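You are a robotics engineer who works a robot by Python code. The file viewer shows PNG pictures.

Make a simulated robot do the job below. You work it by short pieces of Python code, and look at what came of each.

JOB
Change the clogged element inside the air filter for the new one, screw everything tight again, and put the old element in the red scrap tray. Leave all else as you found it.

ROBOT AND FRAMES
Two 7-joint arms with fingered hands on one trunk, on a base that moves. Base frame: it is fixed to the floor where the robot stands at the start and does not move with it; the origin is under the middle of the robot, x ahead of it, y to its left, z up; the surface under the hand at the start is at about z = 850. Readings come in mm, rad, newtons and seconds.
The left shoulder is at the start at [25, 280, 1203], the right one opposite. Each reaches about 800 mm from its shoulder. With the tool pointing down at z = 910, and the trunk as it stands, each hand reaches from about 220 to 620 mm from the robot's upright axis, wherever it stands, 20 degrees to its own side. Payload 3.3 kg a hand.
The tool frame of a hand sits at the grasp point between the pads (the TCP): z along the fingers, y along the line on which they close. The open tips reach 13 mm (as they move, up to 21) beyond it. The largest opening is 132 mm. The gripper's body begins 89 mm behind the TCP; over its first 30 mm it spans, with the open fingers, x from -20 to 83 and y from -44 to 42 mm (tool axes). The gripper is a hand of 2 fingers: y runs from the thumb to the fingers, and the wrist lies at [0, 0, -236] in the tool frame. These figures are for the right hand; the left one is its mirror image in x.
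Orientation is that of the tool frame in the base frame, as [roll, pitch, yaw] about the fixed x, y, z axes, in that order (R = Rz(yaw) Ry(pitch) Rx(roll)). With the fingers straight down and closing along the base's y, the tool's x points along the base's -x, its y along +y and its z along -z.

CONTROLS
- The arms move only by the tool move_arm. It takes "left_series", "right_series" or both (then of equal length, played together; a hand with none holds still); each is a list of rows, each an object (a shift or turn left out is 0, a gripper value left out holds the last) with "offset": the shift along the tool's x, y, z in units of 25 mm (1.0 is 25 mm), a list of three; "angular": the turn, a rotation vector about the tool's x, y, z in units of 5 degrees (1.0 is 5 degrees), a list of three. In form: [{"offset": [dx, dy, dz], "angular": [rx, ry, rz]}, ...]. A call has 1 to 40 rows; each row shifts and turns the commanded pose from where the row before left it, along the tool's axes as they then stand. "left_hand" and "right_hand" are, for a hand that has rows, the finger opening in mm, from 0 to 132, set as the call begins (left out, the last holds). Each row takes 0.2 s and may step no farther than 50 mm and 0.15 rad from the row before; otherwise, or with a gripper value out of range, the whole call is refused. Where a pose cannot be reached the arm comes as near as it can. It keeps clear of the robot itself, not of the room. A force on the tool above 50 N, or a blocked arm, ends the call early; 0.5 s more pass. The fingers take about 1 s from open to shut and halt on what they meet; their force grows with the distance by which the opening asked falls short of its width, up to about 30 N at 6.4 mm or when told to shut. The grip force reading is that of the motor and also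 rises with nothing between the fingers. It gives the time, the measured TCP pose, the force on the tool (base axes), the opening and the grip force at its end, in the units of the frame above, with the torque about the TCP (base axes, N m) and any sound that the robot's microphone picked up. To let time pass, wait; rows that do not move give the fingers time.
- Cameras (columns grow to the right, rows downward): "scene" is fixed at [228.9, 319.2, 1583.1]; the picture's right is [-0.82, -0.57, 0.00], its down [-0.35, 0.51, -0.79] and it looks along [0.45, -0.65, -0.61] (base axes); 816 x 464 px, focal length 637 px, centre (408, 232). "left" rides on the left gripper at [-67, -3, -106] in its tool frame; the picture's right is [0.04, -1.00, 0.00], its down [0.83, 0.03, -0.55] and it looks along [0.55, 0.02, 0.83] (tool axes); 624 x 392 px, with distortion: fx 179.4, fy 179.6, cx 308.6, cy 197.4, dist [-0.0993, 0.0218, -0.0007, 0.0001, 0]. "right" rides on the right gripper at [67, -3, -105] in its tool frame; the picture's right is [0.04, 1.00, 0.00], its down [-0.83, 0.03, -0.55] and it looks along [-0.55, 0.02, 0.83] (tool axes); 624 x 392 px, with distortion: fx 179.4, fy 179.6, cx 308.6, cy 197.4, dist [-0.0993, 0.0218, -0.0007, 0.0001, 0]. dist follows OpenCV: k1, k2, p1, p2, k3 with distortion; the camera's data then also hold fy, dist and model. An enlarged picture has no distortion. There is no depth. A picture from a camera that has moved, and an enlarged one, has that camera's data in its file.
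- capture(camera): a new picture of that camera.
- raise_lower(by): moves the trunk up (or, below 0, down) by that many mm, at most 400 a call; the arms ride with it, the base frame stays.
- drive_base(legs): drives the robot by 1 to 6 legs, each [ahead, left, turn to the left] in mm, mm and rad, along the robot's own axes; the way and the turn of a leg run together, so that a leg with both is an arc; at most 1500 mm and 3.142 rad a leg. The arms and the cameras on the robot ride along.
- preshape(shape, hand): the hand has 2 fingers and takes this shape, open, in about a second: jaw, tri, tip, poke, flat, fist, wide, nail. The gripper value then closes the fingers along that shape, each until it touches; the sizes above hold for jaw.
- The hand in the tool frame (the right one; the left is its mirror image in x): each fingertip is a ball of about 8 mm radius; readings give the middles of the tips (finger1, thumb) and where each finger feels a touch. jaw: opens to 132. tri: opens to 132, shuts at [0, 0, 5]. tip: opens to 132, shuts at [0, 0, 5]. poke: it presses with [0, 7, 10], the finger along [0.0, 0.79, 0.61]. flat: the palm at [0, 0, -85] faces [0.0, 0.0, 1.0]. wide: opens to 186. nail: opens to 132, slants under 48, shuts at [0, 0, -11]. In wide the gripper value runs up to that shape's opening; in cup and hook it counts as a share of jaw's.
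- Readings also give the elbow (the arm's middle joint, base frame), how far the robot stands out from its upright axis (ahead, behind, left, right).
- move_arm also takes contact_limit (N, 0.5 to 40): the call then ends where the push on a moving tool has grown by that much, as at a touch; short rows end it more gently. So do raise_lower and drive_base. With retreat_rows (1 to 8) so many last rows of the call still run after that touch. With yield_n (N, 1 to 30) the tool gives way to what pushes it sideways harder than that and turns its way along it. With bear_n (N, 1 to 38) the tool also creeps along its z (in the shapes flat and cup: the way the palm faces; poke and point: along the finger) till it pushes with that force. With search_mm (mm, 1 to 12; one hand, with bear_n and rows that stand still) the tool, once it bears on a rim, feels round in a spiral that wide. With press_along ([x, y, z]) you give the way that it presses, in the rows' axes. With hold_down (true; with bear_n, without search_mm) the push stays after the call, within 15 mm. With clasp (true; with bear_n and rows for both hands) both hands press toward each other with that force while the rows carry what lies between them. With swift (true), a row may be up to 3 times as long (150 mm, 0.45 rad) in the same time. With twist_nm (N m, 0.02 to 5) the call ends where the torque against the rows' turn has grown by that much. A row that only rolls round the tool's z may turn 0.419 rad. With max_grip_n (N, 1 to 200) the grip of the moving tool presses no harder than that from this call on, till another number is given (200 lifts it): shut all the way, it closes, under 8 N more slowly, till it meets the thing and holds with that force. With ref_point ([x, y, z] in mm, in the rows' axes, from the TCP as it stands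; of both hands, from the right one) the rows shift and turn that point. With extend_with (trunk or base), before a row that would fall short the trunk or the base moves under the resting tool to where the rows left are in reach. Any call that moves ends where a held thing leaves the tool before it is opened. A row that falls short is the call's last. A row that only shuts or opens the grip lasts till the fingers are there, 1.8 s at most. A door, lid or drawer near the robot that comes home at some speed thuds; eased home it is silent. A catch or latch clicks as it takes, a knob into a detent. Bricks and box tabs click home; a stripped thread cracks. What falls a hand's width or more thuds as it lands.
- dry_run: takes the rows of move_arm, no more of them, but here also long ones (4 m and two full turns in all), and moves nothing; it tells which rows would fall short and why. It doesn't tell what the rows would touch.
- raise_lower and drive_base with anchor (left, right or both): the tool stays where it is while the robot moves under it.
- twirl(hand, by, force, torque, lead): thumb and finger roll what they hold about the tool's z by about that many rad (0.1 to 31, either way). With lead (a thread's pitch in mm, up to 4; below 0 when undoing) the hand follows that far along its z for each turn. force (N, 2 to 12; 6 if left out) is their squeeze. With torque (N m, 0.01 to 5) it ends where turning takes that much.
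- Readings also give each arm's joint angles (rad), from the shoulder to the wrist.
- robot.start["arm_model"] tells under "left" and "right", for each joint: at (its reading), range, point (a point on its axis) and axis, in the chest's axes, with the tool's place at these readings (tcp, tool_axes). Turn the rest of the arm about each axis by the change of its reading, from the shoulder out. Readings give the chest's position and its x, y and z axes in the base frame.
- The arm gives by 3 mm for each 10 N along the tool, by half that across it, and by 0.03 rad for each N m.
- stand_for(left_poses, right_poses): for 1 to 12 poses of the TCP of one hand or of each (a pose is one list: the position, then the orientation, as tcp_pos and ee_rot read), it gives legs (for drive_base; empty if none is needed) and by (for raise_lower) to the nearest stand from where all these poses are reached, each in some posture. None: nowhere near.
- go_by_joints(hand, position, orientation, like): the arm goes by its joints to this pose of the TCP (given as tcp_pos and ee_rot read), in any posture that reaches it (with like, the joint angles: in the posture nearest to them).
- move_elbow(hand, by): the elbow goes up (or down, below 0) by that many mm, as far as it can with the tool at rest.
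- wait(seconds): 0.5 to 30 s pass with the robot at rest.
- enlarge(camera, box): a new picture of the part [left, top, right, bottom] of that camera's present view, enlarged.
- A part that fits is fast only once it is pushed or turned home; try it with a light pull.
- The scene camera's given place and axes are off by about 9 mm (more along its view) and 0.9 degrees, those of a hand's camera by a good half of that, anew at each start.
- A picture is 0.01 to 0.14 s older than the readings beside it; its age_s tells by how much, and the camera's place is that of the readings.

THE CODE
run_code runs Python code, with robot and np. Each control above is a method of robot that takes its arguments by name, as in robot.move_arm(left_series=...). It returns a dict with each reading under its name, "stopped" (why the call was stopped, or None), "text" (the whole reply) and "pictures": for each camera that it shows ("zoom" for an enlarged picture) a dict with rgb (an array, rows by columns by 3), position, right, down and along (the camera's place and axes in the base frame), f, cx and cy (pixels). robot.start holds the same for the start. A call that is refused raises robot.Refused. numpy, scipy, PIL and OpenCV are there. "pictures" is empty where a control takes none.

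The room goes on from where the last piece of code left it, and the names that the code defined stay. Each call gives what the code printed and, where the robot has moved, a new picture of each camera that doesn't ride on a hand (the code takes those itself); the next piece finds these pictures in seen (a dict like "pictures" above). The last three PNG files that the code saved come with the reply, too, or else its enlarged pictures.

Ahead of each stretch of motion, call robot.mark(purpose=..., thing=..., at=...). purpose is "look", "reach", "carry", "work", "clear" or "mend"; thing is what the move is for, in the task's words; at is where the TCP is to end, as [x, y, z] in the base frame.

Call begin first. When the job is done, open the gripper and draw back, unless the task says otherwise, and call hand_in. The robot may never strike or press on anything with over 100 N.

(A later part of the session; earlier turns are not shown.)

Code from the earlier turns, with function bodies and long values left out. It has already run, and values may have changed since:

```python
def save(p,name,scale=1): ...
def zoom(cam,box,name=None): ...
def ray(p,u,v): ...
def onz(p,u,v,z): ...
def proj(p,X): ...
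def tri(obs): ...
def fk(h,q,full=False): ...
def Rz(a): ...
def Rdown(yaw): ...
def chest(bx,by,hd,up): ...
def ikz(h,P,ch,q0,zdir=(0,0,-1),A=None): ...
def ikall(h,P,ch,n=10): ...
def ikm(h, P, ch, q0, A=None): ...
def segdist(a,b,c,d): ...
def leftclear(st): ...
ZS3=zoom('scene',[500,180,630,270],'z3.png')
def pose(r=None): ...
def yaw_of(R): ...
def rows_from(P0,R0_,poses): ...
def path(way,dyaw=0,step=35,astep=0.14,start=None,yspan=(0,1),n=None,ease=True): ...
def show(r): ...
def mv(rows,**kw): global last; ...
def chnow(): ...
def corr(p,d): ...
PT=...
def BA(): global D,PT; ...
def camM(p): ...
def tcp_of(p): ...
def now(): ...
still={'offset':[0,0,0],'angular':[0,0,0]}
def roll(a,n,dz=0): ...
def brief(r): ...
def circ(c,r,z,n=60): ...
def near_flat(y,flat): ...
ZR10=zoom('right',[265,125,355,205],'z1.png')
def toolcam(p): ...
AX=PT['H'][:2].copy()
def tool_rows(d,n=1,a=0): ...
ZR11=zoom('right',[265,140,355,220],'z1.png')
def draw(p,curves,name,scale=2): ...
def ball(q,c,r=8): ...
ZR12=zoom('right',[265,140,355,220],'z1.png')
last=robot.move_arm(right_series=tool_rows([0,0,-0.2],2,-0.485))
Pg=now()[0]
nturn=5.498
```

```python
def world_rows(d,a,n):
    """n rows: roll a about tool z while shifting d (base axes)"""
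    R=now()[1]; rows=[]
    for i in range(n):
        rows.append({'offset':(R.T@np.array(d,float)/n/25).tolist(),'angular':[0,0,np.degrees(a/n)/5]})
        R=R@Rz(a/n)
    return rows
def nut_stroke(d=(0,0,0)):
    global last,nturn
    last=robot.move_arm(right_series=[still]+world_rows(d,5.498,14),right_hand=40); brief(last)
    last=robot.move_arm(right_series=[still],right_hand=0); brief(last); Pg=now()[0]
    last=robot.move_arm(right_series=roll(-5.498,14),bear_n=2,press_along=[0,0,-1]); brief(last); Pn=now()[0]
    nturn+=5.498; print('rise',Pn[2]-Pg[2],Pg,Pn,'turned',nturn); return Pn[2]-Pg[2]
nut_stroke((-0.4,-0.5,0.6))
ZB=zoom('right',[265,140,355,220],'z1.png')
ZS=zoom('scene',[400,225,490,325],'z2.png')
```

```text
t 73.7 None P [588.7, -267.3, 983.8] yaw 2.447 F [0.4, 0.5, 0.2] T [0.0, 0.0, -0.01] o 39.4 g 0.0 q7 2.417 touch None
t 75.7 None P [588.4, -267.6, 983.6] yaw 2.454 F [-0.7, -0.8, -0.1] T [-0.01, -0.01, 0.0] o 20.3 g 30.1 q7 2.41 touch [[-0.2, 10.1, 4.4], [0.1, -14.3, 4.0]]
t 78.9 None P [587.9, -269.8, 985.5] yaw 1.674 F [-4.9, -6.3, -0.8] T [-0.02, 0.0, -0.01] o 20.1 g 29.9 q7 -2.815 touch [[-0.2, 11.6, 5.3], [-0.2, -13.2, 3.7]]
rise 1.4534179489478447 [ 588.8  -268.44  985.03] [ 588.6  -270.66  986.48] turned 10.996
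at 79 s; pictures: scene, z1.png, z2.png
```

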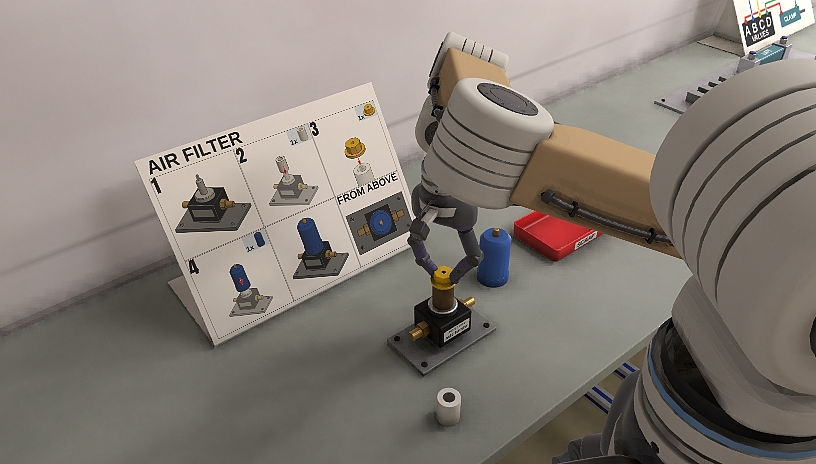

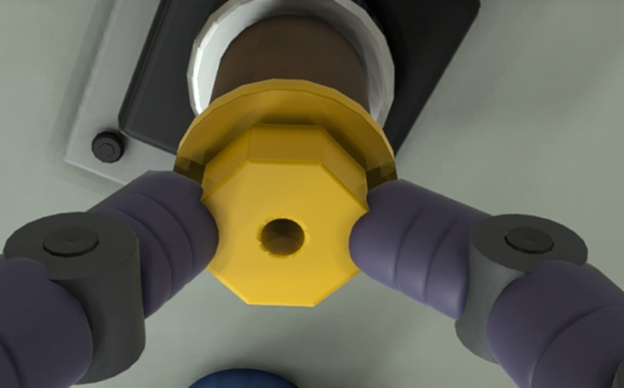

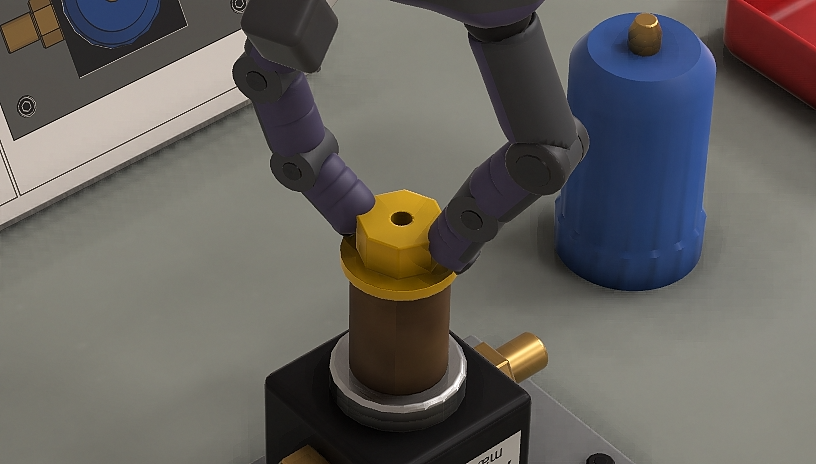

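```python
def nut_stroke(d=(0,0,0),e=(0,0,0)):
    global last,nturn,Zg
    last=robot.move_arm(right_series=[still]+world_rows(d,5.498,14),right_hand=40); brief(last)
    last=robot.move_arm(right_series=[still],right_hand=0); brief(last); Pg=now()[0]
    Zg=zoom('right',[265,140,355,220],'z3.png')
    last=robot.move_arm(right_series=world_rows(e,-5.498,14),bear_n=2,press_along=[0,0,-1]); brief(last); Pn=now()[0]
    nturn+=5.498; print('rise',Pn[2]-Pg[2],Pg,Pn,'turned',nturn); return Pn[2]-Pg[2]
nut_stroke((0,0,-1.4),(-0.5,-0.6,0))
ZB=zoom('right',[265,140,355,220],'z1.png')
ZS=zoom('scene',[400,225,490,325],'z2.png')
```

```text
t 83.6 None P [589.0, -266.5, 985.4] yaw 2.46 F [0.1, 0.1, 0.1] T [-0.01, -0.01, -0.01] o 40.4 g 0.0 q7 2.417 touch None
t 85.2 None P [588.1, -266.0, 984.2] yaw 2.46 F [-0.1, 0.1, -0.3] T [0.03, -0.02, -0.01] o 20.8 g 30.3 q7 2.416 touch [[-0.2, 9.5, 4.5], [0.3, -16.0, 3.9]]
t 88.5 None P [588.7, -268.6, 985.4] yaw 1.671 F [0.2, -2.7, -2.6] T [-0.02, -0.09, -0.02] o 19.4 g 29.9 q7 -2.819 touch [[-0.4, 11.1, 5.5], [0.2, -15.3, 4.1]]
rise 0.9963204641653647 [ 589.32 -268.29  985.42] [ 589.85 -269.56  986.42] turned 16.494
at 88 s; pictures: scene, z3.png, z1.png, z2.png
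```

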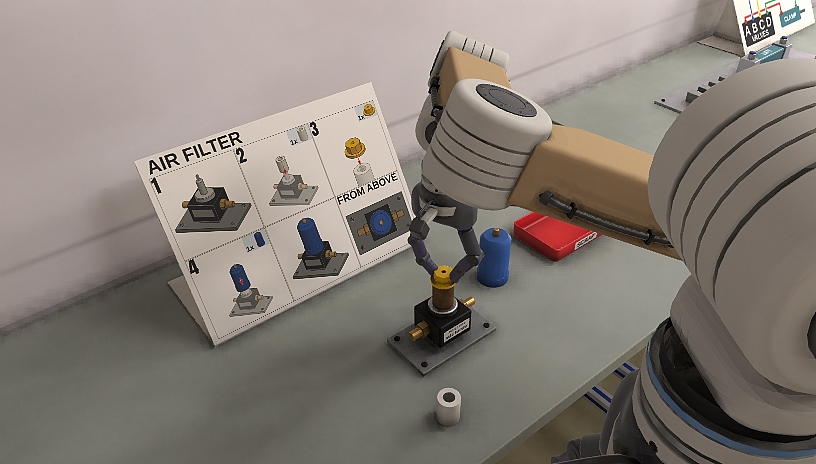

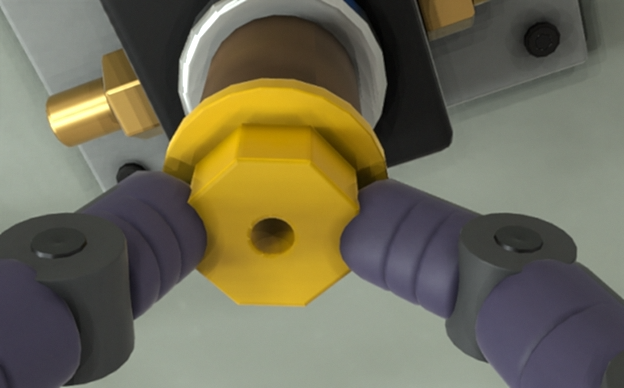

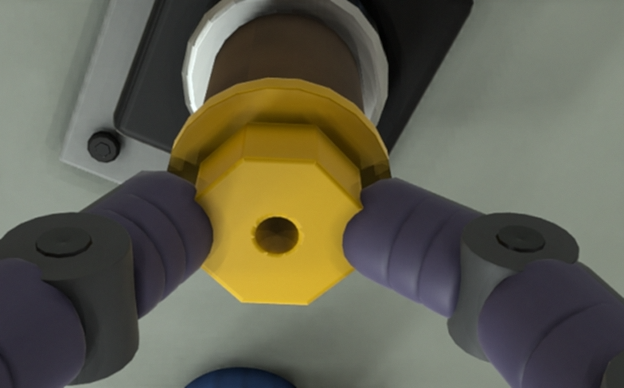

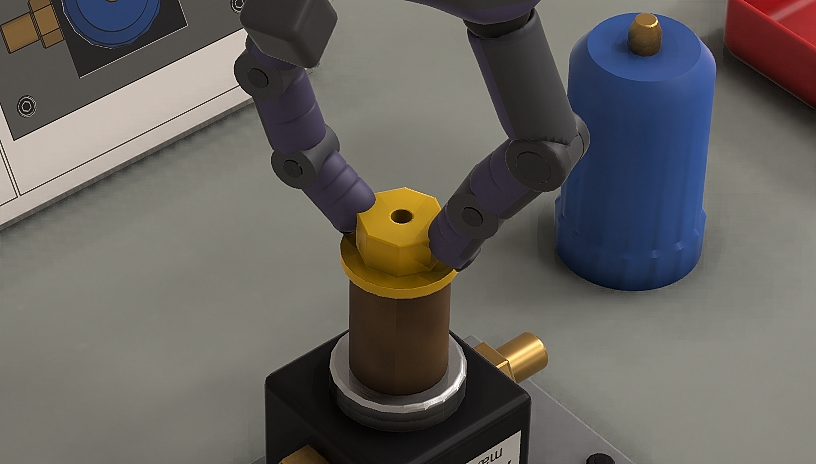

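```python
from scipy import ndimage as ndi
def nut_hole(p):
    im=np.asarray(p['rgb']).astype(float); r,g,b=im[...,0],im[...,1],im[...,2]
    yel=(r>1.9*b)&(g>.62*r)&(r>95)
    lab,n=ndi.label(yel); big=lab==(np.argmax(np.bincount(lab.ravel())[1:])+1)
    full=ndi.binary_fill_holes(big)
    ref=np.median(r[big]); dark=full&(r<0.80*np.percentile(r[big],60))
    dark=ndi.binary_opening(ndi.binary_fill_holes(dark),iterations=3)
    lab,n=ndi.label(dark); best=None
    for i in range(1,n+1):
        m=lab==i; ys,xs=np.nonzero(m); w=xs.max()-xs.min()+1; h=ys.max()-ys.min()+1
        fill=m.sum()/(np.pi*w*h/4); 
        if .85<fill<1.12 and .6<h/w<1.3 and w>15:
            sc=abs(fill-1)
            if best is None or sc<best[0]: best=(sc,xs.mean(),ys.mean(),w,h)
    return best and best[1:]
for Z,z in ((ZR10,29.06),(ZR11,1.2),(ZR12,5.9),(Zg,8.4),(ZB,8.5)):
    h=nut_hole(Z); print(h, h and onz(toolcam(Z),h[0],h[1],z))
last=robot.move_arm(right_series=[still]+world_rows((-1.3,-1.6,-2.0),5.498,14),right_hand=40); brief(last)
P=now()[0]; Zg=zoom('right',[265,140,355,220],'z3.png'); h=nut_hole(Zg); print(P,h,onz(toolcam(Zg),h[0],h[1],P[2]-977.9))
```

```text
(np.float64(286.72279069767444), np.float64(244.8372093023256), np.int64(40), np.int64(35)) [ 0.6  -0.78 29.06]
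(np.float64(295.09024211298606), np.float64(258.5509904622157), np.int64(47), np.int64(38)) [0.49 1.02 1.2 ]
(np.float64(285.09097472924185), np.float64(238.06425992779782), np.int64(47), np.int64(38)) [ 1.1  -0.57  5.9 ]
(np.float64(270.89077490774906), np.float64(235.3468634686347), np.int64(46), np.int64(38)) [-0.02 -2.77  8.4 ]
(np.float64(275.7809667673716), np.float64(235.0536253776435), np.int64(44), np.int64(39)) [-0.   -2.03  8.5 ]
t 93.0 None P [586.8, -268.5, 986.0] yaw 2.451 F [-0.9, -0.2, 0.2] T [-0.02, -0.02, 0.01] o 41.2 g 0.0 q7 2.421 touch None
[ 587.64 -270.22  987.17] (np.float64(294.2762050497322), np.float64(235.07574598316756), np.int64(45), np.int64(37)) [-0.34  0.83  9.27]
at 93 s; pictures: scene, z3.png
```

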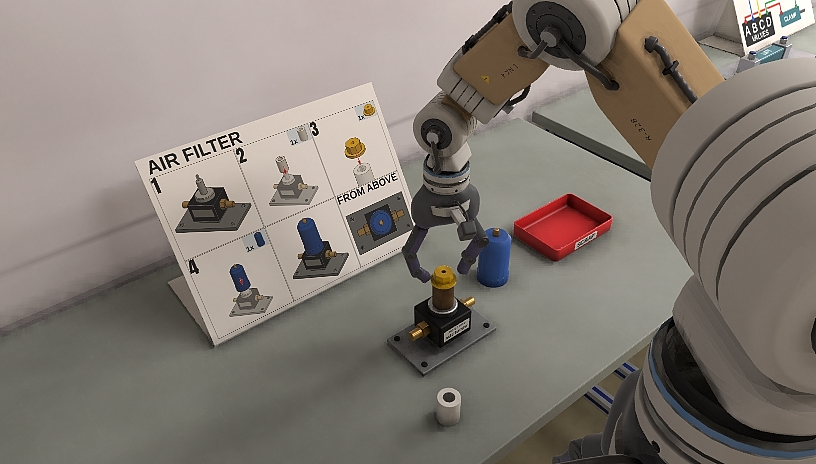

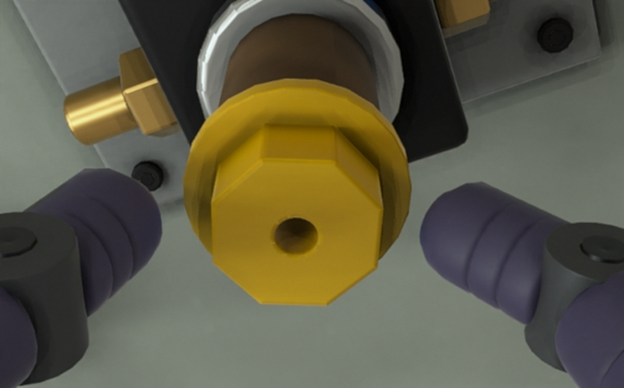

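```python
last=robot.move_arm(right_series=tool_rows([-0.1,0.5,2.2],1)); 
last=robot.move_arm(right_series=[still],right_hand=0); brief(last); Pg=now()[0]
Zg=zoom('right',[265,140,355,220],'z3.png')
last=robot.move_arm(right_series=world_rows((-0.5,-0.6,0),-5.498,14),bear_n=2,press_along=[0,0,-1]); brief(last); Pn=now()[0]
nturn+=5.498; print('rise',Pn[2]-Pg[2],Pg,Pn,'turned',nturn)
ZB=zoom('right',[265,140,355,220],'z1.png')
ZS=zoom('scene',[400,225,490,325],'z2.png')
```

```text
t 95.2 None P [589.0, -268.6, 984.3] yaw 2.457 F [0.2, 0.3, 1.1] T [0.01, -0.01, 0.03] o 22.1 g 29.6 q7 2.417 touch [[-0.1, 12.7, 5.1], [-0.4, -13.6, 4.0]]
t 98.5 None P [588.4, -269.3, 984.7] yaw 1.671 F [-1.6, -2.3, -0.6] T [0.01, -0.03, -0.04] o 22.0 g 29.3 q7 -2.829 touch [[0.2, 12.6, 4.8], [0.1, -13.1, 3.7]]
rise 1.7167843288834774 [ 589.11 -270.79  984.68] [ 587.01 -270.77  986.39] turned 21.992
at 98 s; pictures: scene, z3.png, z1.png, z2.png
```

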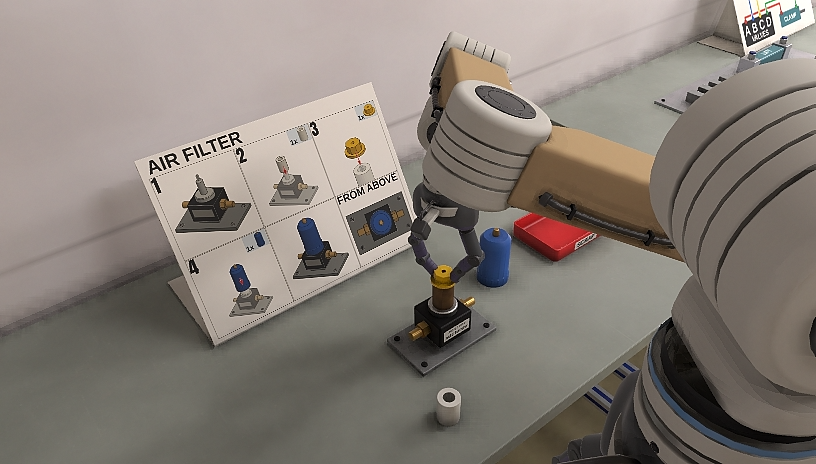

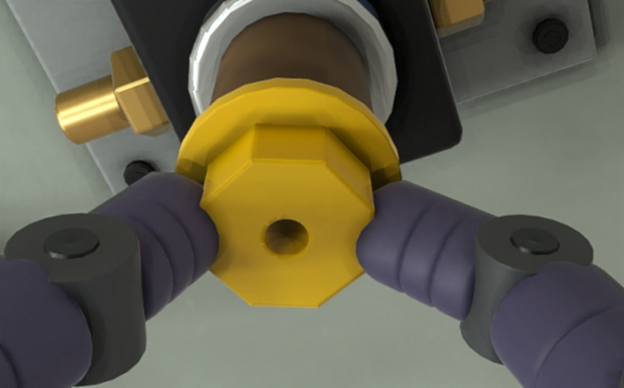

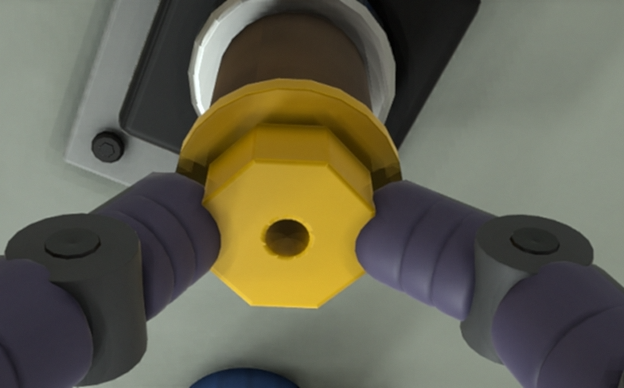

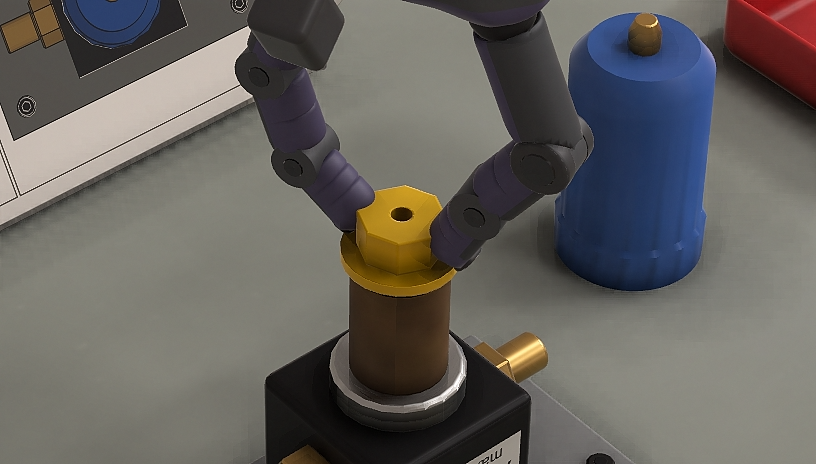

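```python
NB=[265,140,355,220]
def scene_nut():
    p=zoom('scene',[420,250,470,300]); h=nut_hole(p); q=corr(p,D['s'])
    if not h: return None
    o,d=ray(q,h[0],h[1]); a=np.r_[AX,0]-o; s=(a[:2]@d[:2])/(d[:2]@d[:2]); X=o+s*d; return X
def regrip(a,d,ntop):
    global last,Zg
    last=robot.move_arm(right_series=[still]+world_rows(d,a,int(np.ceil(abs(a)/.4))),right_hand=40)
    P=(now()[0]+pose()[0]+[0,0,.5])/2; Zg=zoom('right',NB); h=nut_hole(Zg); dz=P[2]-ntop
    x=onz(toolcam(Zg),h[0],h[1],dz); c=np.array([x[0]-0.5,x[1]+0.3,dz-6.8]); print('  regrip corr',c)
    assert np.abs(c).max()<4
    rows=tool_rows(c*np.array([.7,.8,.9]),1) if np.abs(c).max()>.6 else []
    if rows: robot.move_arm(right_series=rows)
    last=robot.move_arm(right_series=[still],right_hand=0); brief(last)
print(scene_nut())
for k in range(2):
    ntop=975.2+nturn/(2*np.pi)
    regrip(5.498,(0,0,-2.2),ntop); Pg=now()[0]
    last=robot.move_arm(right_series=world_rows((-0.5,-0.6,0),-5.498,14),bear_n=2,press_along=[0,0,-1]); brief(last); Pn=now()[0]
    nturn+=5.498; X=scene_nut(); print('rise',Pn[2]-Pg[2],Pn,'turned',nturn,X)
    if Pn[2]-Pg[2]>2.6 or X is None or X[2]>975.2+nturn/(2*np.pi)+1: break
ZB=zoom('right',NB,'z1.png')
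ZS=zoom('scene',[400,225,490,325],'z2.png')
```

```text
[ 587.04 -269.47  978.92]
  regrip corr [ 0.14  0.97 -0.38]
t 104.7 None P [588.1, -268.6, 984.7] yaw 2.455 F [0.6, 0.6, 0.3] T [0.15, -0.08, -0.01] o 22.7 g 30.0 q7 2.428 touch [[0.7, 15.9, 11.5], [0.1, -13.9, 4.6]]
t 108.0 None P [586.1, -270.1, 987.0] yaw 1.678 F [-1.2, 1.3, -1.3] T [0.04, -0.24, -0.02] o 22.7 g 30.1 q7 -2.838 touch [[1.2, 16.3, 12.0], [0.3, -12.5, 4.0]]
rise 1.5738599137724805 [ 587.   -271.68  986.42] turned 27.490000000000002 [ 587.05 -269.46  979.8 ]
  regrip corr [-0.47  0.71 -2.55]
t 114.2 None P [587.2, -269.0, 984.2] yaw 2.457 F [-0.3, 0.0, 0.5] T [0.24, -0.19, 0.03] o 21.3 g 29.7 q7 2.424 touch [[0.1, 16.6, 11.9], [0.3, -13.2, 3.4]]
t 117.5 None P [587.2, -271.6, 987.6] yaw 1.674 F [-0.2, 0.0, -0.1] T [0.02, -0.01, -0.03] o 21.1 g 30.4 q7 -2.824 touch [[1.3, 16.0, 10.3], [-0.5, -11.9, 4.4]]
rise 3.263836083481806 [ 586.52 -271.12  988.98] turned 32.988 None
at 117 s; pictures: scene, z1.png, z2.png
```

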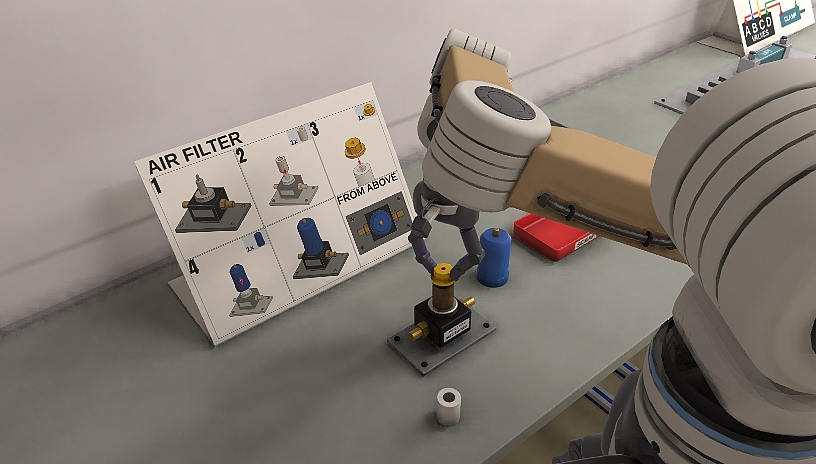

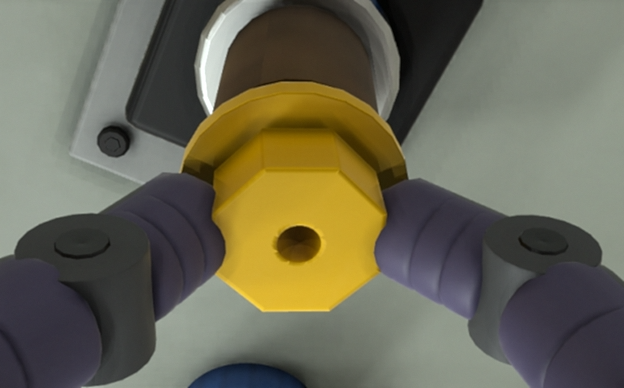

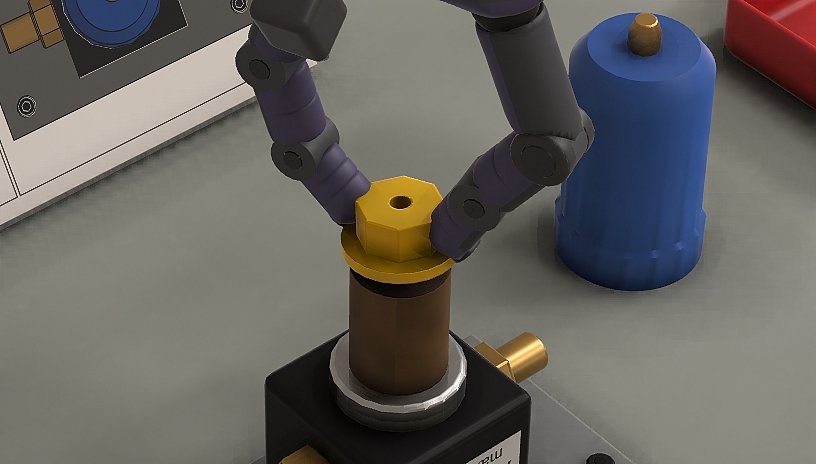

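```python
NS=np.array([465.,-400.])
def est():
    P,R=now(); return (P+pose()[0]+[0.3,-1.0,.5])/2,R
robot.mark(purpose='carry',thing='nut',at=[*NS,868])
P,R=est()
rows=path([[P[0],P[1],1012],[540,-325,1005],[*NS,925],[*NS,880]],start=(P,R),dyaw=0.7-yaw_of(R),step=24,yspan=(0.05,.9))
print(len(rows),robot.dry_run(right_series=rows)['text'])
mv(rows); P,R=now(); print(P)
ZB=zoom('right',NB,'z1.png')
mv(tool_rows([0,0,P[2]-862],8),contact_limit=2)
print(now()[0])
ZB=zoom('right',NB,'z2.png')
ZS5=zoom('scene',[415,255,475,325],'z3.png')
```

```text
14 every row is in reach
right fingertips at the last pose, as now bent (base frame): [[477.0, -412.0, 873.0], [454.0, -385.0, 874.0]]
t 120.6 stop: None | P [ 464.4 -397.8  878.2] rot [-3.139, -0.003, 0.698] F [1.1, -0.4, -0.6] T [-0.01, 0.02, -0.01] open 21.2 g 30.5 tips [[0.0, 19.1, 4.0], [0.4, -17.0, 3.6]] q [1.96, 0.586, 1.733, 2.293, 1.101, -0.009, -2.674]
   >> right_touch: [[0.6, 14.6, 7.8], [0.1, -12.5, 4.4]] / right joints allow a turn about the tool's z of: [5.585, -0.349]
[ 464.06 -399.08  878.33]
t 122.5 stop: stopped in row 7 (right hand): the force on the tool changed by as much as was asked; the commanded pose now lies on the row's line, as far along as the tool got | P [ 465.5 -395.6  869. ] rot [-3.141, -0.003, 0.7] F [0.1, -0.6, 0.6] T [0.04, 0.02, 0.01] open 21.1 g 29.9 tips [[0.0, 19.1, 4.0], [0.4, -17.0, 3.6]] q [1.936, 0.597, 1.778, 2.278, 1.089, -0.04, -2.658]
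   >> right_touch: [[0.2, 14.5, 8.1], [-0.6, -12.2, 3.3]] / right joints allow a turn about the tool's z of: [5.585, -0.349] / stopped in row 7 (right hand): the force on the tool changed by as much as was asked; the commanded pose now lies on the row's line, as far along as the tool got
[ 464.6  -399.14  867.69]
at 122 s; pictures: scene, z1.png, z2.png, z3.png
```

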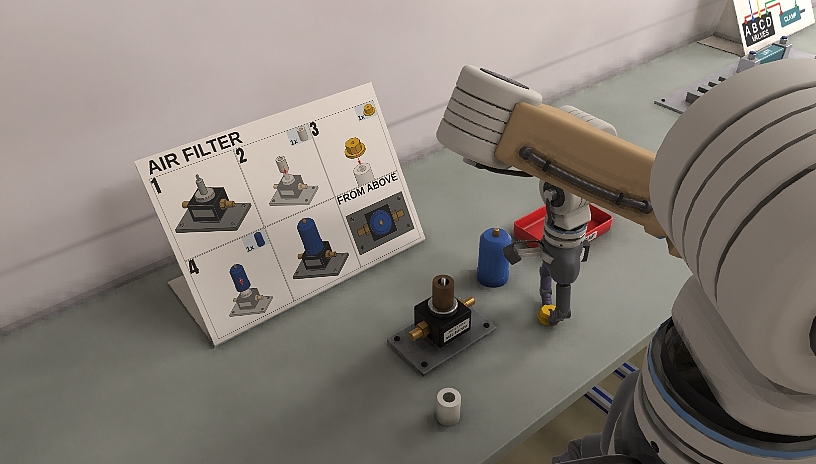

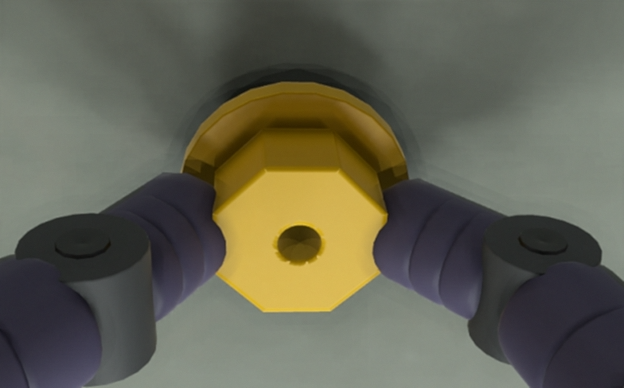

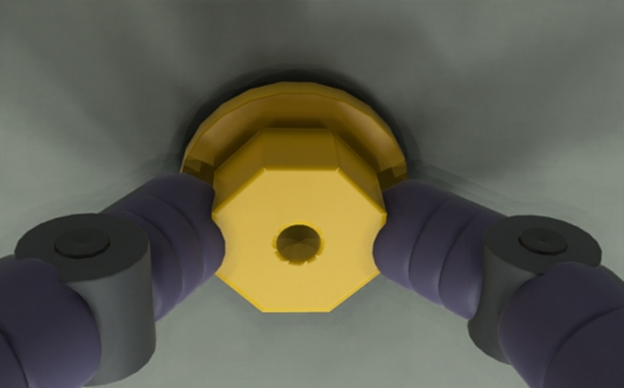

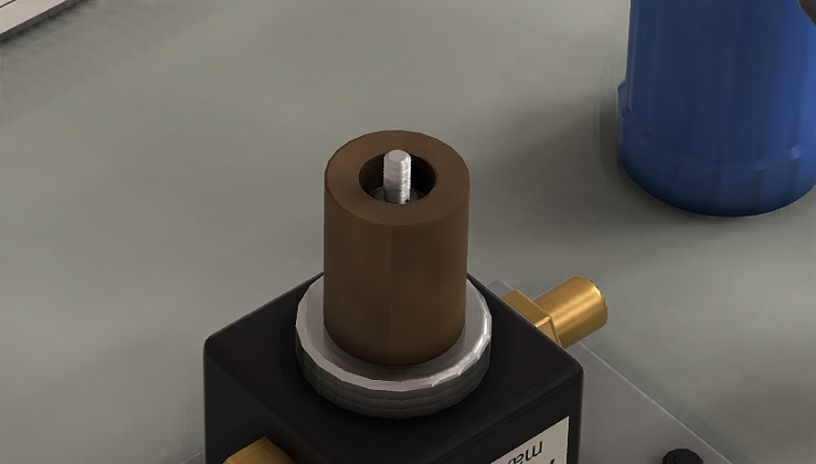

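```python
q=corr(ZS5,D['s'])
def on_axis(q,u,v):
    o,d=ray(q,u,v); a=np.r_[AX,0]-o; s=(a[:2]@d[:2])/(d[:2]@d[:2]); return o+s*d
print('stud top',on_axis(q,397.5,156),'elem top',on_axis(q,397.5,177),'mm/px',(np.r_[AX,960]-q['position'])@q['along']/q['f'])
NUT_POSE=now()
robot.mark(purpose='clear',thing='nut',at=[*NS,900])
last=robot.move_arm(right_series=[still],right_hand=45); brief(last)
ZNt=zoom('right',NB,'z1.png'); NUT_POSE2=now()
robot.mark(purpose='reach',thing='old element',at=[*AX,957])
P,R=NUT_POSE2
rows=path([[P[0],P[1],915],[540,-320,1005],[*AX,1003],[*AX,985]],start=(P,R),dyaw=-0.45,step=26,yspan=(0.25,1))
mv(rows,right_hand=56); print(now()[0])
ZE=zoom('right',[255,115,365,205],'z2.png')
ZS=zoom('scene',[400,225,490,325],'z3.png')
```

```text
stud top [ 587.07 -269.45  964.68] elem top [ 586.97 -269.51  958.5 ] mm/px 0.21935879540592906
t 123.7 None P [465.4, -396.1, 868.9] yaw 0.7 F [-1.1, 0.2, 1.1] T [0.02, -0.04, -0.01] o 45.7 g 0.1 q7 -2.66 touch None
t 126.7 stop: None | P [ 588.  -267.1  985.1] rot [3.141, 0.0, 0.249] F [0.6, 0.7, -0.4] T [0.01, 0.0, -0.01] open 55.9 g 0.1 tips [[-0.5, 36.0, 5.1], [0.4, -37.0, 4.1]] q [2.138, 0.145, 1.714, 1.885, 1.178, 0.436, -1.45]
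   >> right joints allow a turn about the tool's z of: [4.712, -1.571]
[ 587.3  -269.2   985.05]
at 127 s; pictures: scene, z1.png, z2.png, z3.png
```

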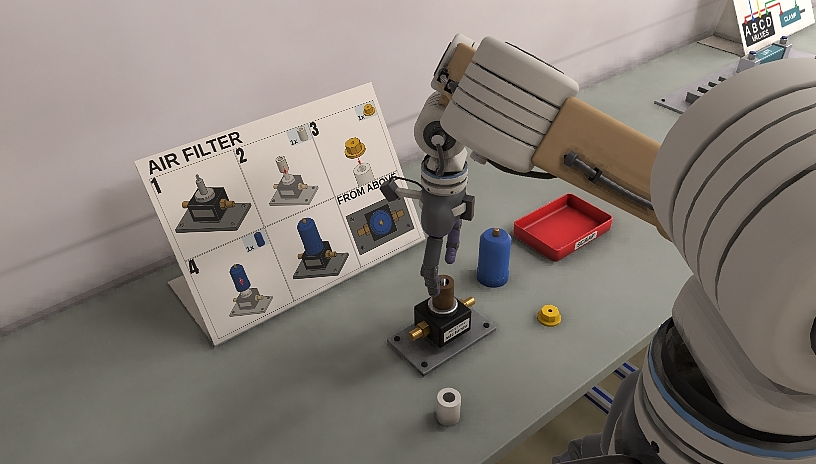

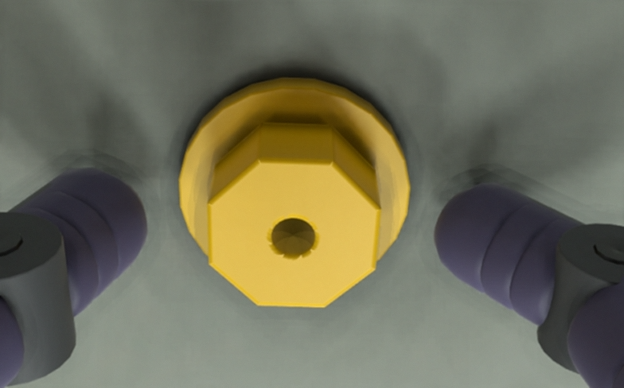

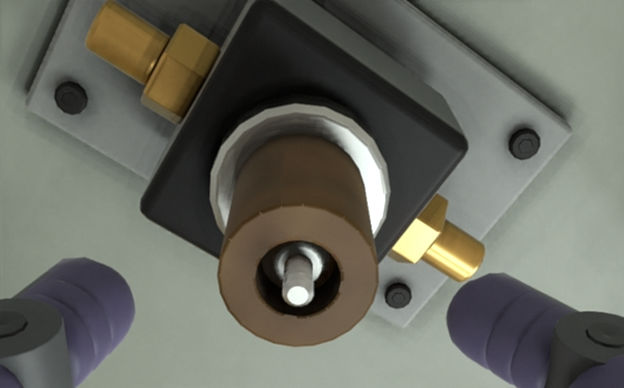

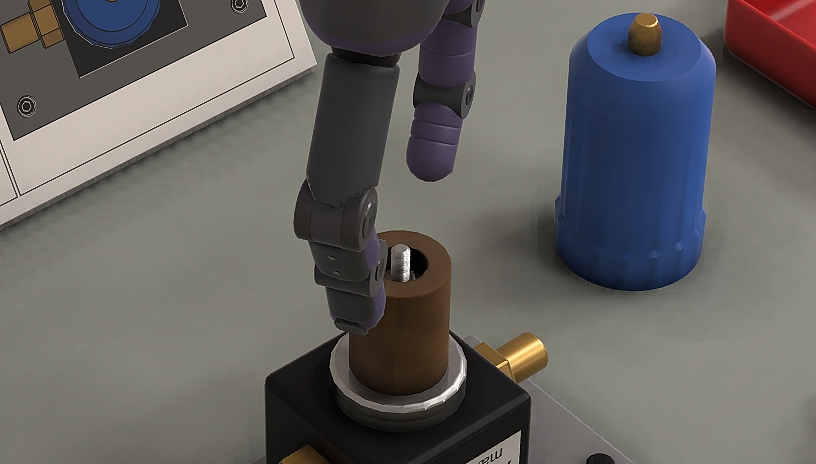

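```python
t=toolcam(ZE); P,R=now()
x=onz(t,297.3,295,P[2]-964.7); print('stud in tool',x,'elem',onz(t,298,278,P[2]-958.5))
last=robot.move_arm(right_series=tool_rows([x[0],x[1],P[2]-956],2)); brief(last)
last=robot.move_arm(right_series=[still],right_hand=0,max_grip_n=12); brief(last); print(now()[0])
ZOe=zoom('right',[255,130,365,240],'z1.png')
# tray geometry
qs=corr(ZS3,D['s'])
print('floor corners',[onz(qs,u,v,846).round() for u,v in [(141,292),(368,428),(645,255)]])
for z in (870,875): print(z,[onz(qs,u,v,z).round() for u,v in [(139,219),(366,366),(661,191),(430,64)]])
```

```text
stud in tool [-1.99  0.96 20.35] elem [-1.63  1.02 26.55]
t 127.5 None P [587.0, -268.9, 957.3] yaw 0.249 F [0.2, 0.6, -0.3] T [0.01, -0.01, 0.02] o 55.9 g 0.1 q7 -1.47 touch None
t 129.3 None P [587.3, -268.8, 957.5] yaw 0.25 F [-0.1, 0.3, 0.1] T [0.0, -0.01, 0.02] o 27.4 g 11.9 q7 -1.47 touch [[1.2, 13.8, 5.7], [-0.9, -16.0, 4.0]]
[ 584.9  -270.6   957.49]
floor corners [array([ 610., -553.,  846.]), array([ 510., -529.,  846.]), array([ 467., -675.,  846.])]
870 [array([ 618., -563.,  870.]), array([ 515., -531.,  870.]), array([ 468., -682.,  870.]), array([ 571., -712.,  870.])]
875 [array([ 615., -556.,  875.]), array([ 513., -525.,  875.]), array([ 467., -675.,  875.]), array([ 568., -705.,  875.])]
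at 129 s; pictures: scene, z1.png
```

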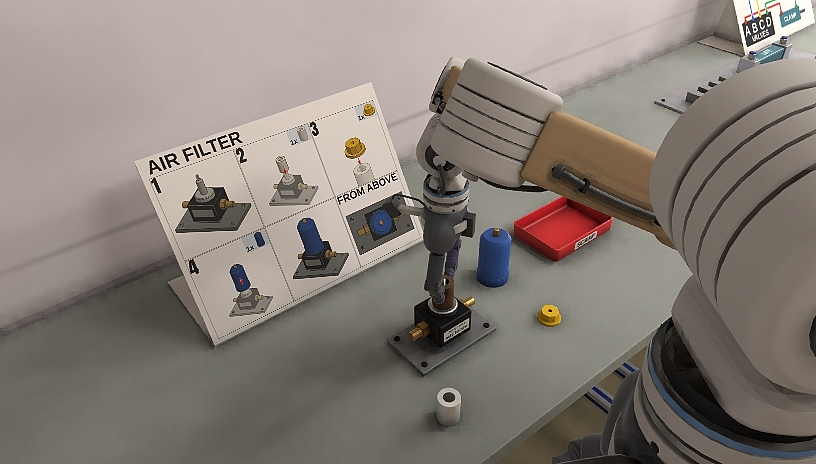

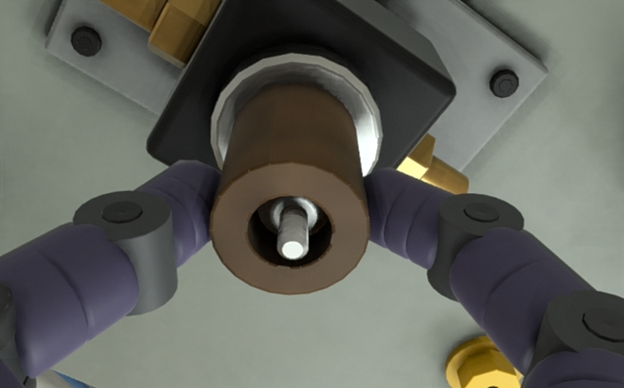

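```python
TS=np.array([539.,-608.])
robot.mark(purpose='carry',thing='old element to the red scrap tray',at=[*TS,888])
P,R=est()
mv(tool_rows([0,0,-20],3),contact_limit=8)
assert last['stopped'] is None
P,R=est()
rows=path([[P[0],P[1],1030],[555,-500,1025],[*TS,965],[*TS,902]],start=(P,R),dyaw=-0.55,step=30,yspan=(0.15,.9))
print(len(rows),robot.dry_run(right_series=rows)['text'])
mv(rows); P,R=now(); print(P)
ZS=zoom('scene',[500,170,630,270],'z3.png')
mv(tool_rows([0,0,P[2]-880],8),contact_limit=2); print(now()[0])
ZOe2=zoom('right',[220,90,400,250],'z1.png')
ZPost=zoom('scene',[415,255,475,325],'z2.png')
```

```text
t 130.6 stop: None | P [ 585.7 -268.8  975.9] rot [3.141, 0.0, 0.25] F [1.0, -0.5, -0.6] T [-0.02, -0.01, -0.01] open 25.9 g 11.6 tips [[0.0, 19.0, 5.4], [-0.2, -20.7, 3.6]] q [2.112, 0.147, 1.721, 1.901, 1.178, 0.405, -1.463]
   >> right_touch: [[0.5, 14.1, 5.6], [-1.0, -16.2, 4.3]] / right joints allow a turn about the tool's z of: [4.712, -1.571]
19 every row is in reach
right fingertips at the last pose, as now bent (base frame): [[534.0, -625.0, 898.0], [545.0, -587.0, 899.0]]
t 134.9 stop: None | P [ 539.5 -608.3  905.4] rot [3.136, 0.004, -0.297] F [0.1, -0.3, -0.2] T [-0.05, 0.01, 0.01] open 25.9 g 12.1 tips [[0.0, 19.0, 5.4], [-0.2, -20.7, 3.6]] q [2.618, 1.15, 1.265, 1.306, 0.988, 0.513, -1.503]
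   >> right_touch: [[1.0, 14.3, 4.7], [-1.5, -16.0, 4.4]] / right joints allow a turn about the tool's z of: [4.712, -1.745]
[ 539.46 -608.23  906.32]
t 136.8 stop: stopped in row 7 (right hand): the force on the tool changed by as much as was asked; the commanded pose now lies on the row's line, as far along as the tool got | P [ 538.6 -607.7  888.1] rot [3.136, 0.002, -0.297] F [-0.4, -0.1, -0.1] T [-0.03, 0.01, -0.01] open 26.2 g 12.4 tips [[0.0, 19.0, 5.4], [-0.2, -20.7, 3.6]] q [2.588, 1.182, 1.316, 1.304, 0.953, 0.489, -1.518]
   >> right_touch: [[1.1, 13.5, 4.2], [-1.3, -16.3, 3.6]] / right joints allow a turn about the tool's z of: [4.712, -1.745] / stopped in row 7 (right hand): the force on the tool changed by as much as was asked; the commanded pose now lies on the row's line, as far along as the tool got
[ 538.49 -608.27  888.98]
at 137 s; pictures: scene, z3.png, z1.png, z2.png
```

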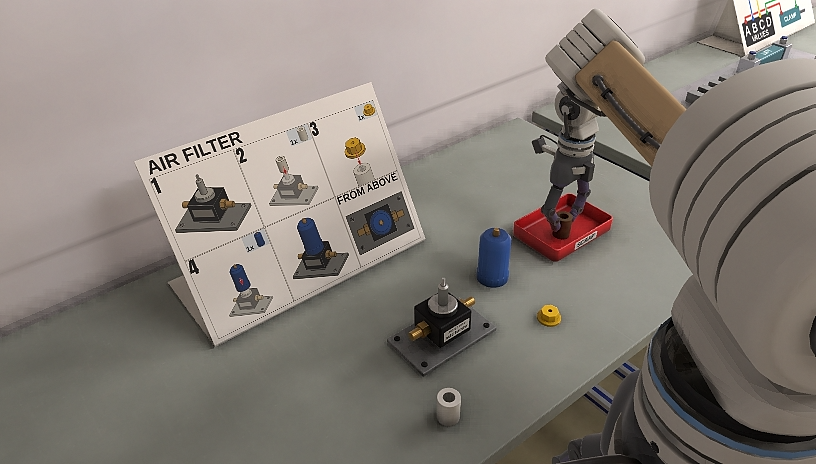

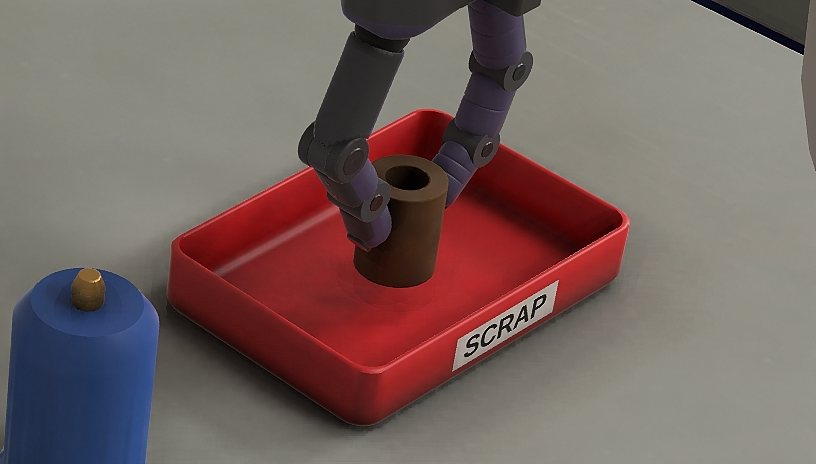

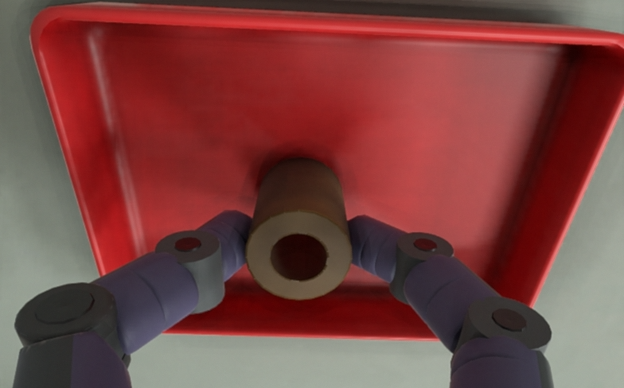

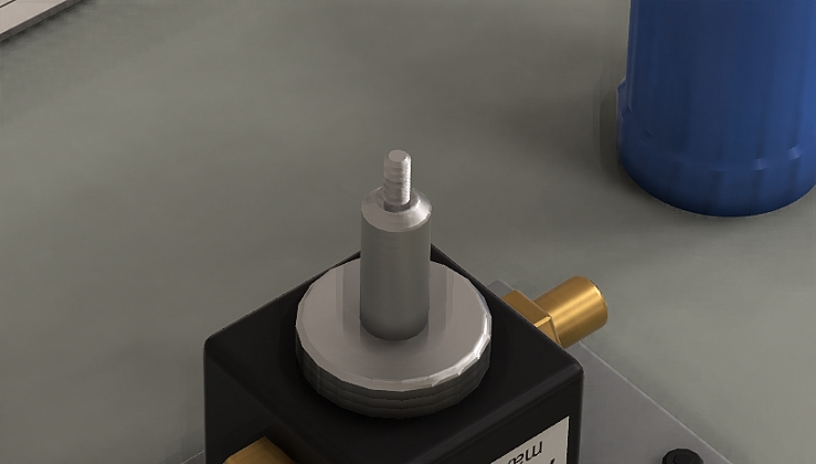

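```python
robot.mark(purpose='clear',thing='old element',at=[*TS,940])
last=robot.move_arm(right_series=[still],right_hand=56); brief(last)
E=PT['E']; robot.mark(purpose='reach',thing='new element',at=[E[0],E[1],885])
P,R=est()
rows=path([[P[0],P[1],945],[500,-450,960],[495,-260,955],[E[0],E[1],945],[E[0],E[1],915]],start=(P,R),dyaw=0,step=36)
print(len(rows),robot.dry_run(right_series=rows)['text'])
mv(rows); print(now()[0])
ZE=zoom('right',[255,115,365,205],'z2.png')
ZS=zoom('scene',[400,340,500,440],'z3.png')
```

```text
t 137.9 None P [539.0, -607.4, 887.9] yaw -0.297 F [0.0, -0.1, -0.4] T [0.02, 0.01, -0.01] o 55.8 g 0.1 q7 -1.518 touch None
19 every row is in reach
right fingertips at the last pose, as now bent (base frame): [[491.0, -180.0, 909.0], [512.0, -112.0, 910.0]]
t 142.2 stop: None | P [ 500.7 -147.   913.3] rot [-3.141, -0.004, -0.299] F [-0.5, 0.4, -0.3] T [0.05, -0.01, -0.02] open 55.8 g 0.1 tips [[0.8, 35.5, 4.5], [0.2, -35.6, 4.4]] q [2.047, -0.258, 2.049, 2.183, 1.035, 0.161, -0.686]
   >> right joints allow a turn about the tool's z of: [3.665, -2.269]
[ 500.92 -147.39  913.78]
at 142 s; pictures: scene, z2.png, z3.png
```

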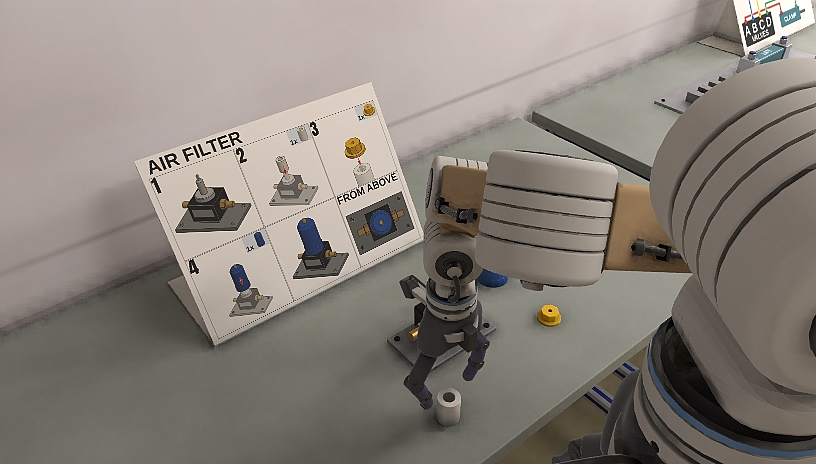

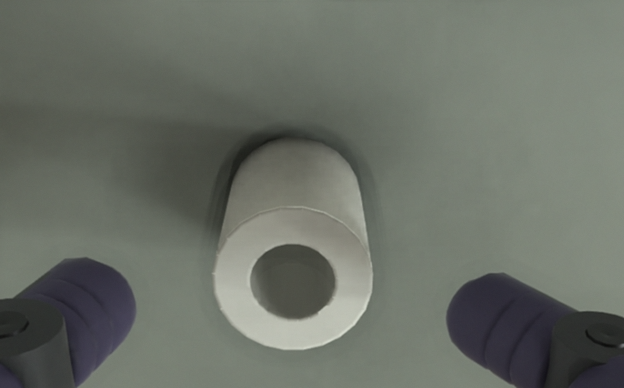

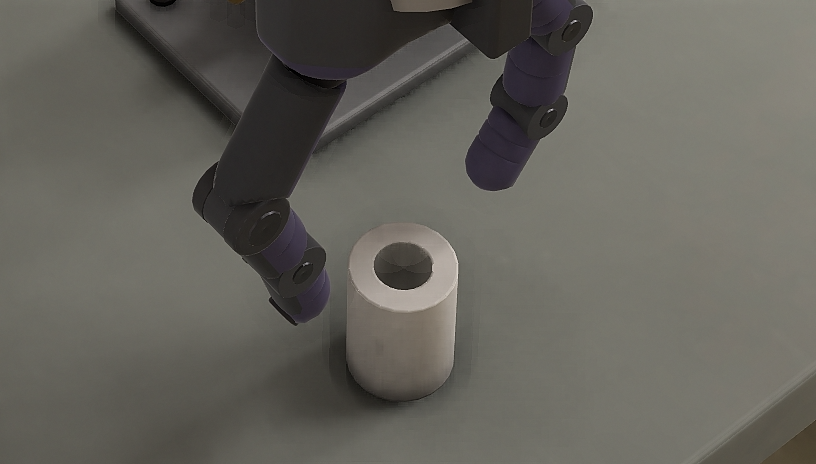

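```python
t=toolcam(ZE); P,R=est()
x=onz(t,293,281,P[2]-886.2); print('elem in tool',x)
last=robot.move_arm(right_series=tool_rows([x[0],x[1],P[2]-884.5],2)); brief(last)
last=robot.move_arm(right_series=[still],right_hand=0,max_grip_n=14); brief(last); Pgr=est()[0]; print(Pgr)
EB=[255,110,365,240]
ZN0=zoom('right',EB,'z1.png')
robot.mark(purpose='carry',thing='new element onto the post',at=[*AX,957])
P,R=est()
rows=path([[P[0],P[1],935],[540,-205,1015],[*AX,1025],[*AX,1012]],start=(P,R),dyaw=-0.35,step=26,yspan=(.15,.9))
print(len(rows),robot.dry_run(right_series=rows)['text'])
mv(rows); print(now()[0])
ZN1=zoom('right',EB,'z2.png')
ZS=zoom('scene',[410,225,480,315],'z3.png')
```

```text
elem in tool [-2.9   0.05 27.59]
t 143.0 None P [499.1, -145.0, 883.1] yaw -0.299 F [-0.9, 0.6, -0.1] T [0.0, 0.01, -0.01] o 55.8 g 0.1 q7 -0.66 touch None
t 144.7 None P [499.3, -144.9, 883.6] yaw -0.299 F [0.2, -0.2, 0.9] T [0.0, 0.03, 0.02] o 25.7 g 13.9 q7 -0.661 touch [[-0.6, 14.1, 4.6], [0.2, -16.7, 4.0]]
[ 498.8  -146.59  884.53]
12 every row is in reach
right fingertips at the last pose, as now bent (base frame): [[575.0, -283.0, 1007.0], [600.0, -251.0, 1008.0]]
t 147.6 stop: None | P [ 588.1 -267.1 1013.3] rot [3.139, 0.004, -0.651] F [-0.1, -0.5, -1.0] T [-0.01, 0.05, 0.03] open 25.2 g 14.5 tips [[0.0, 19.3, 5.1], [-0.1, -21.0, 4.4]] q [2.295, 0.138, 1.77, 1.887, 1.047, 0.562, -0.576]
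   >> right_touch: [[-0.7, 14.6, 4.9], [0.0, -16.5, 4.2]] / right joints allow a turn about the tool's z of: [3.84, -2.443]
[ 586.3  -269.31 1014.97]
at 148 s; pictures: scene, z1.png, z2.png, z3.png
```

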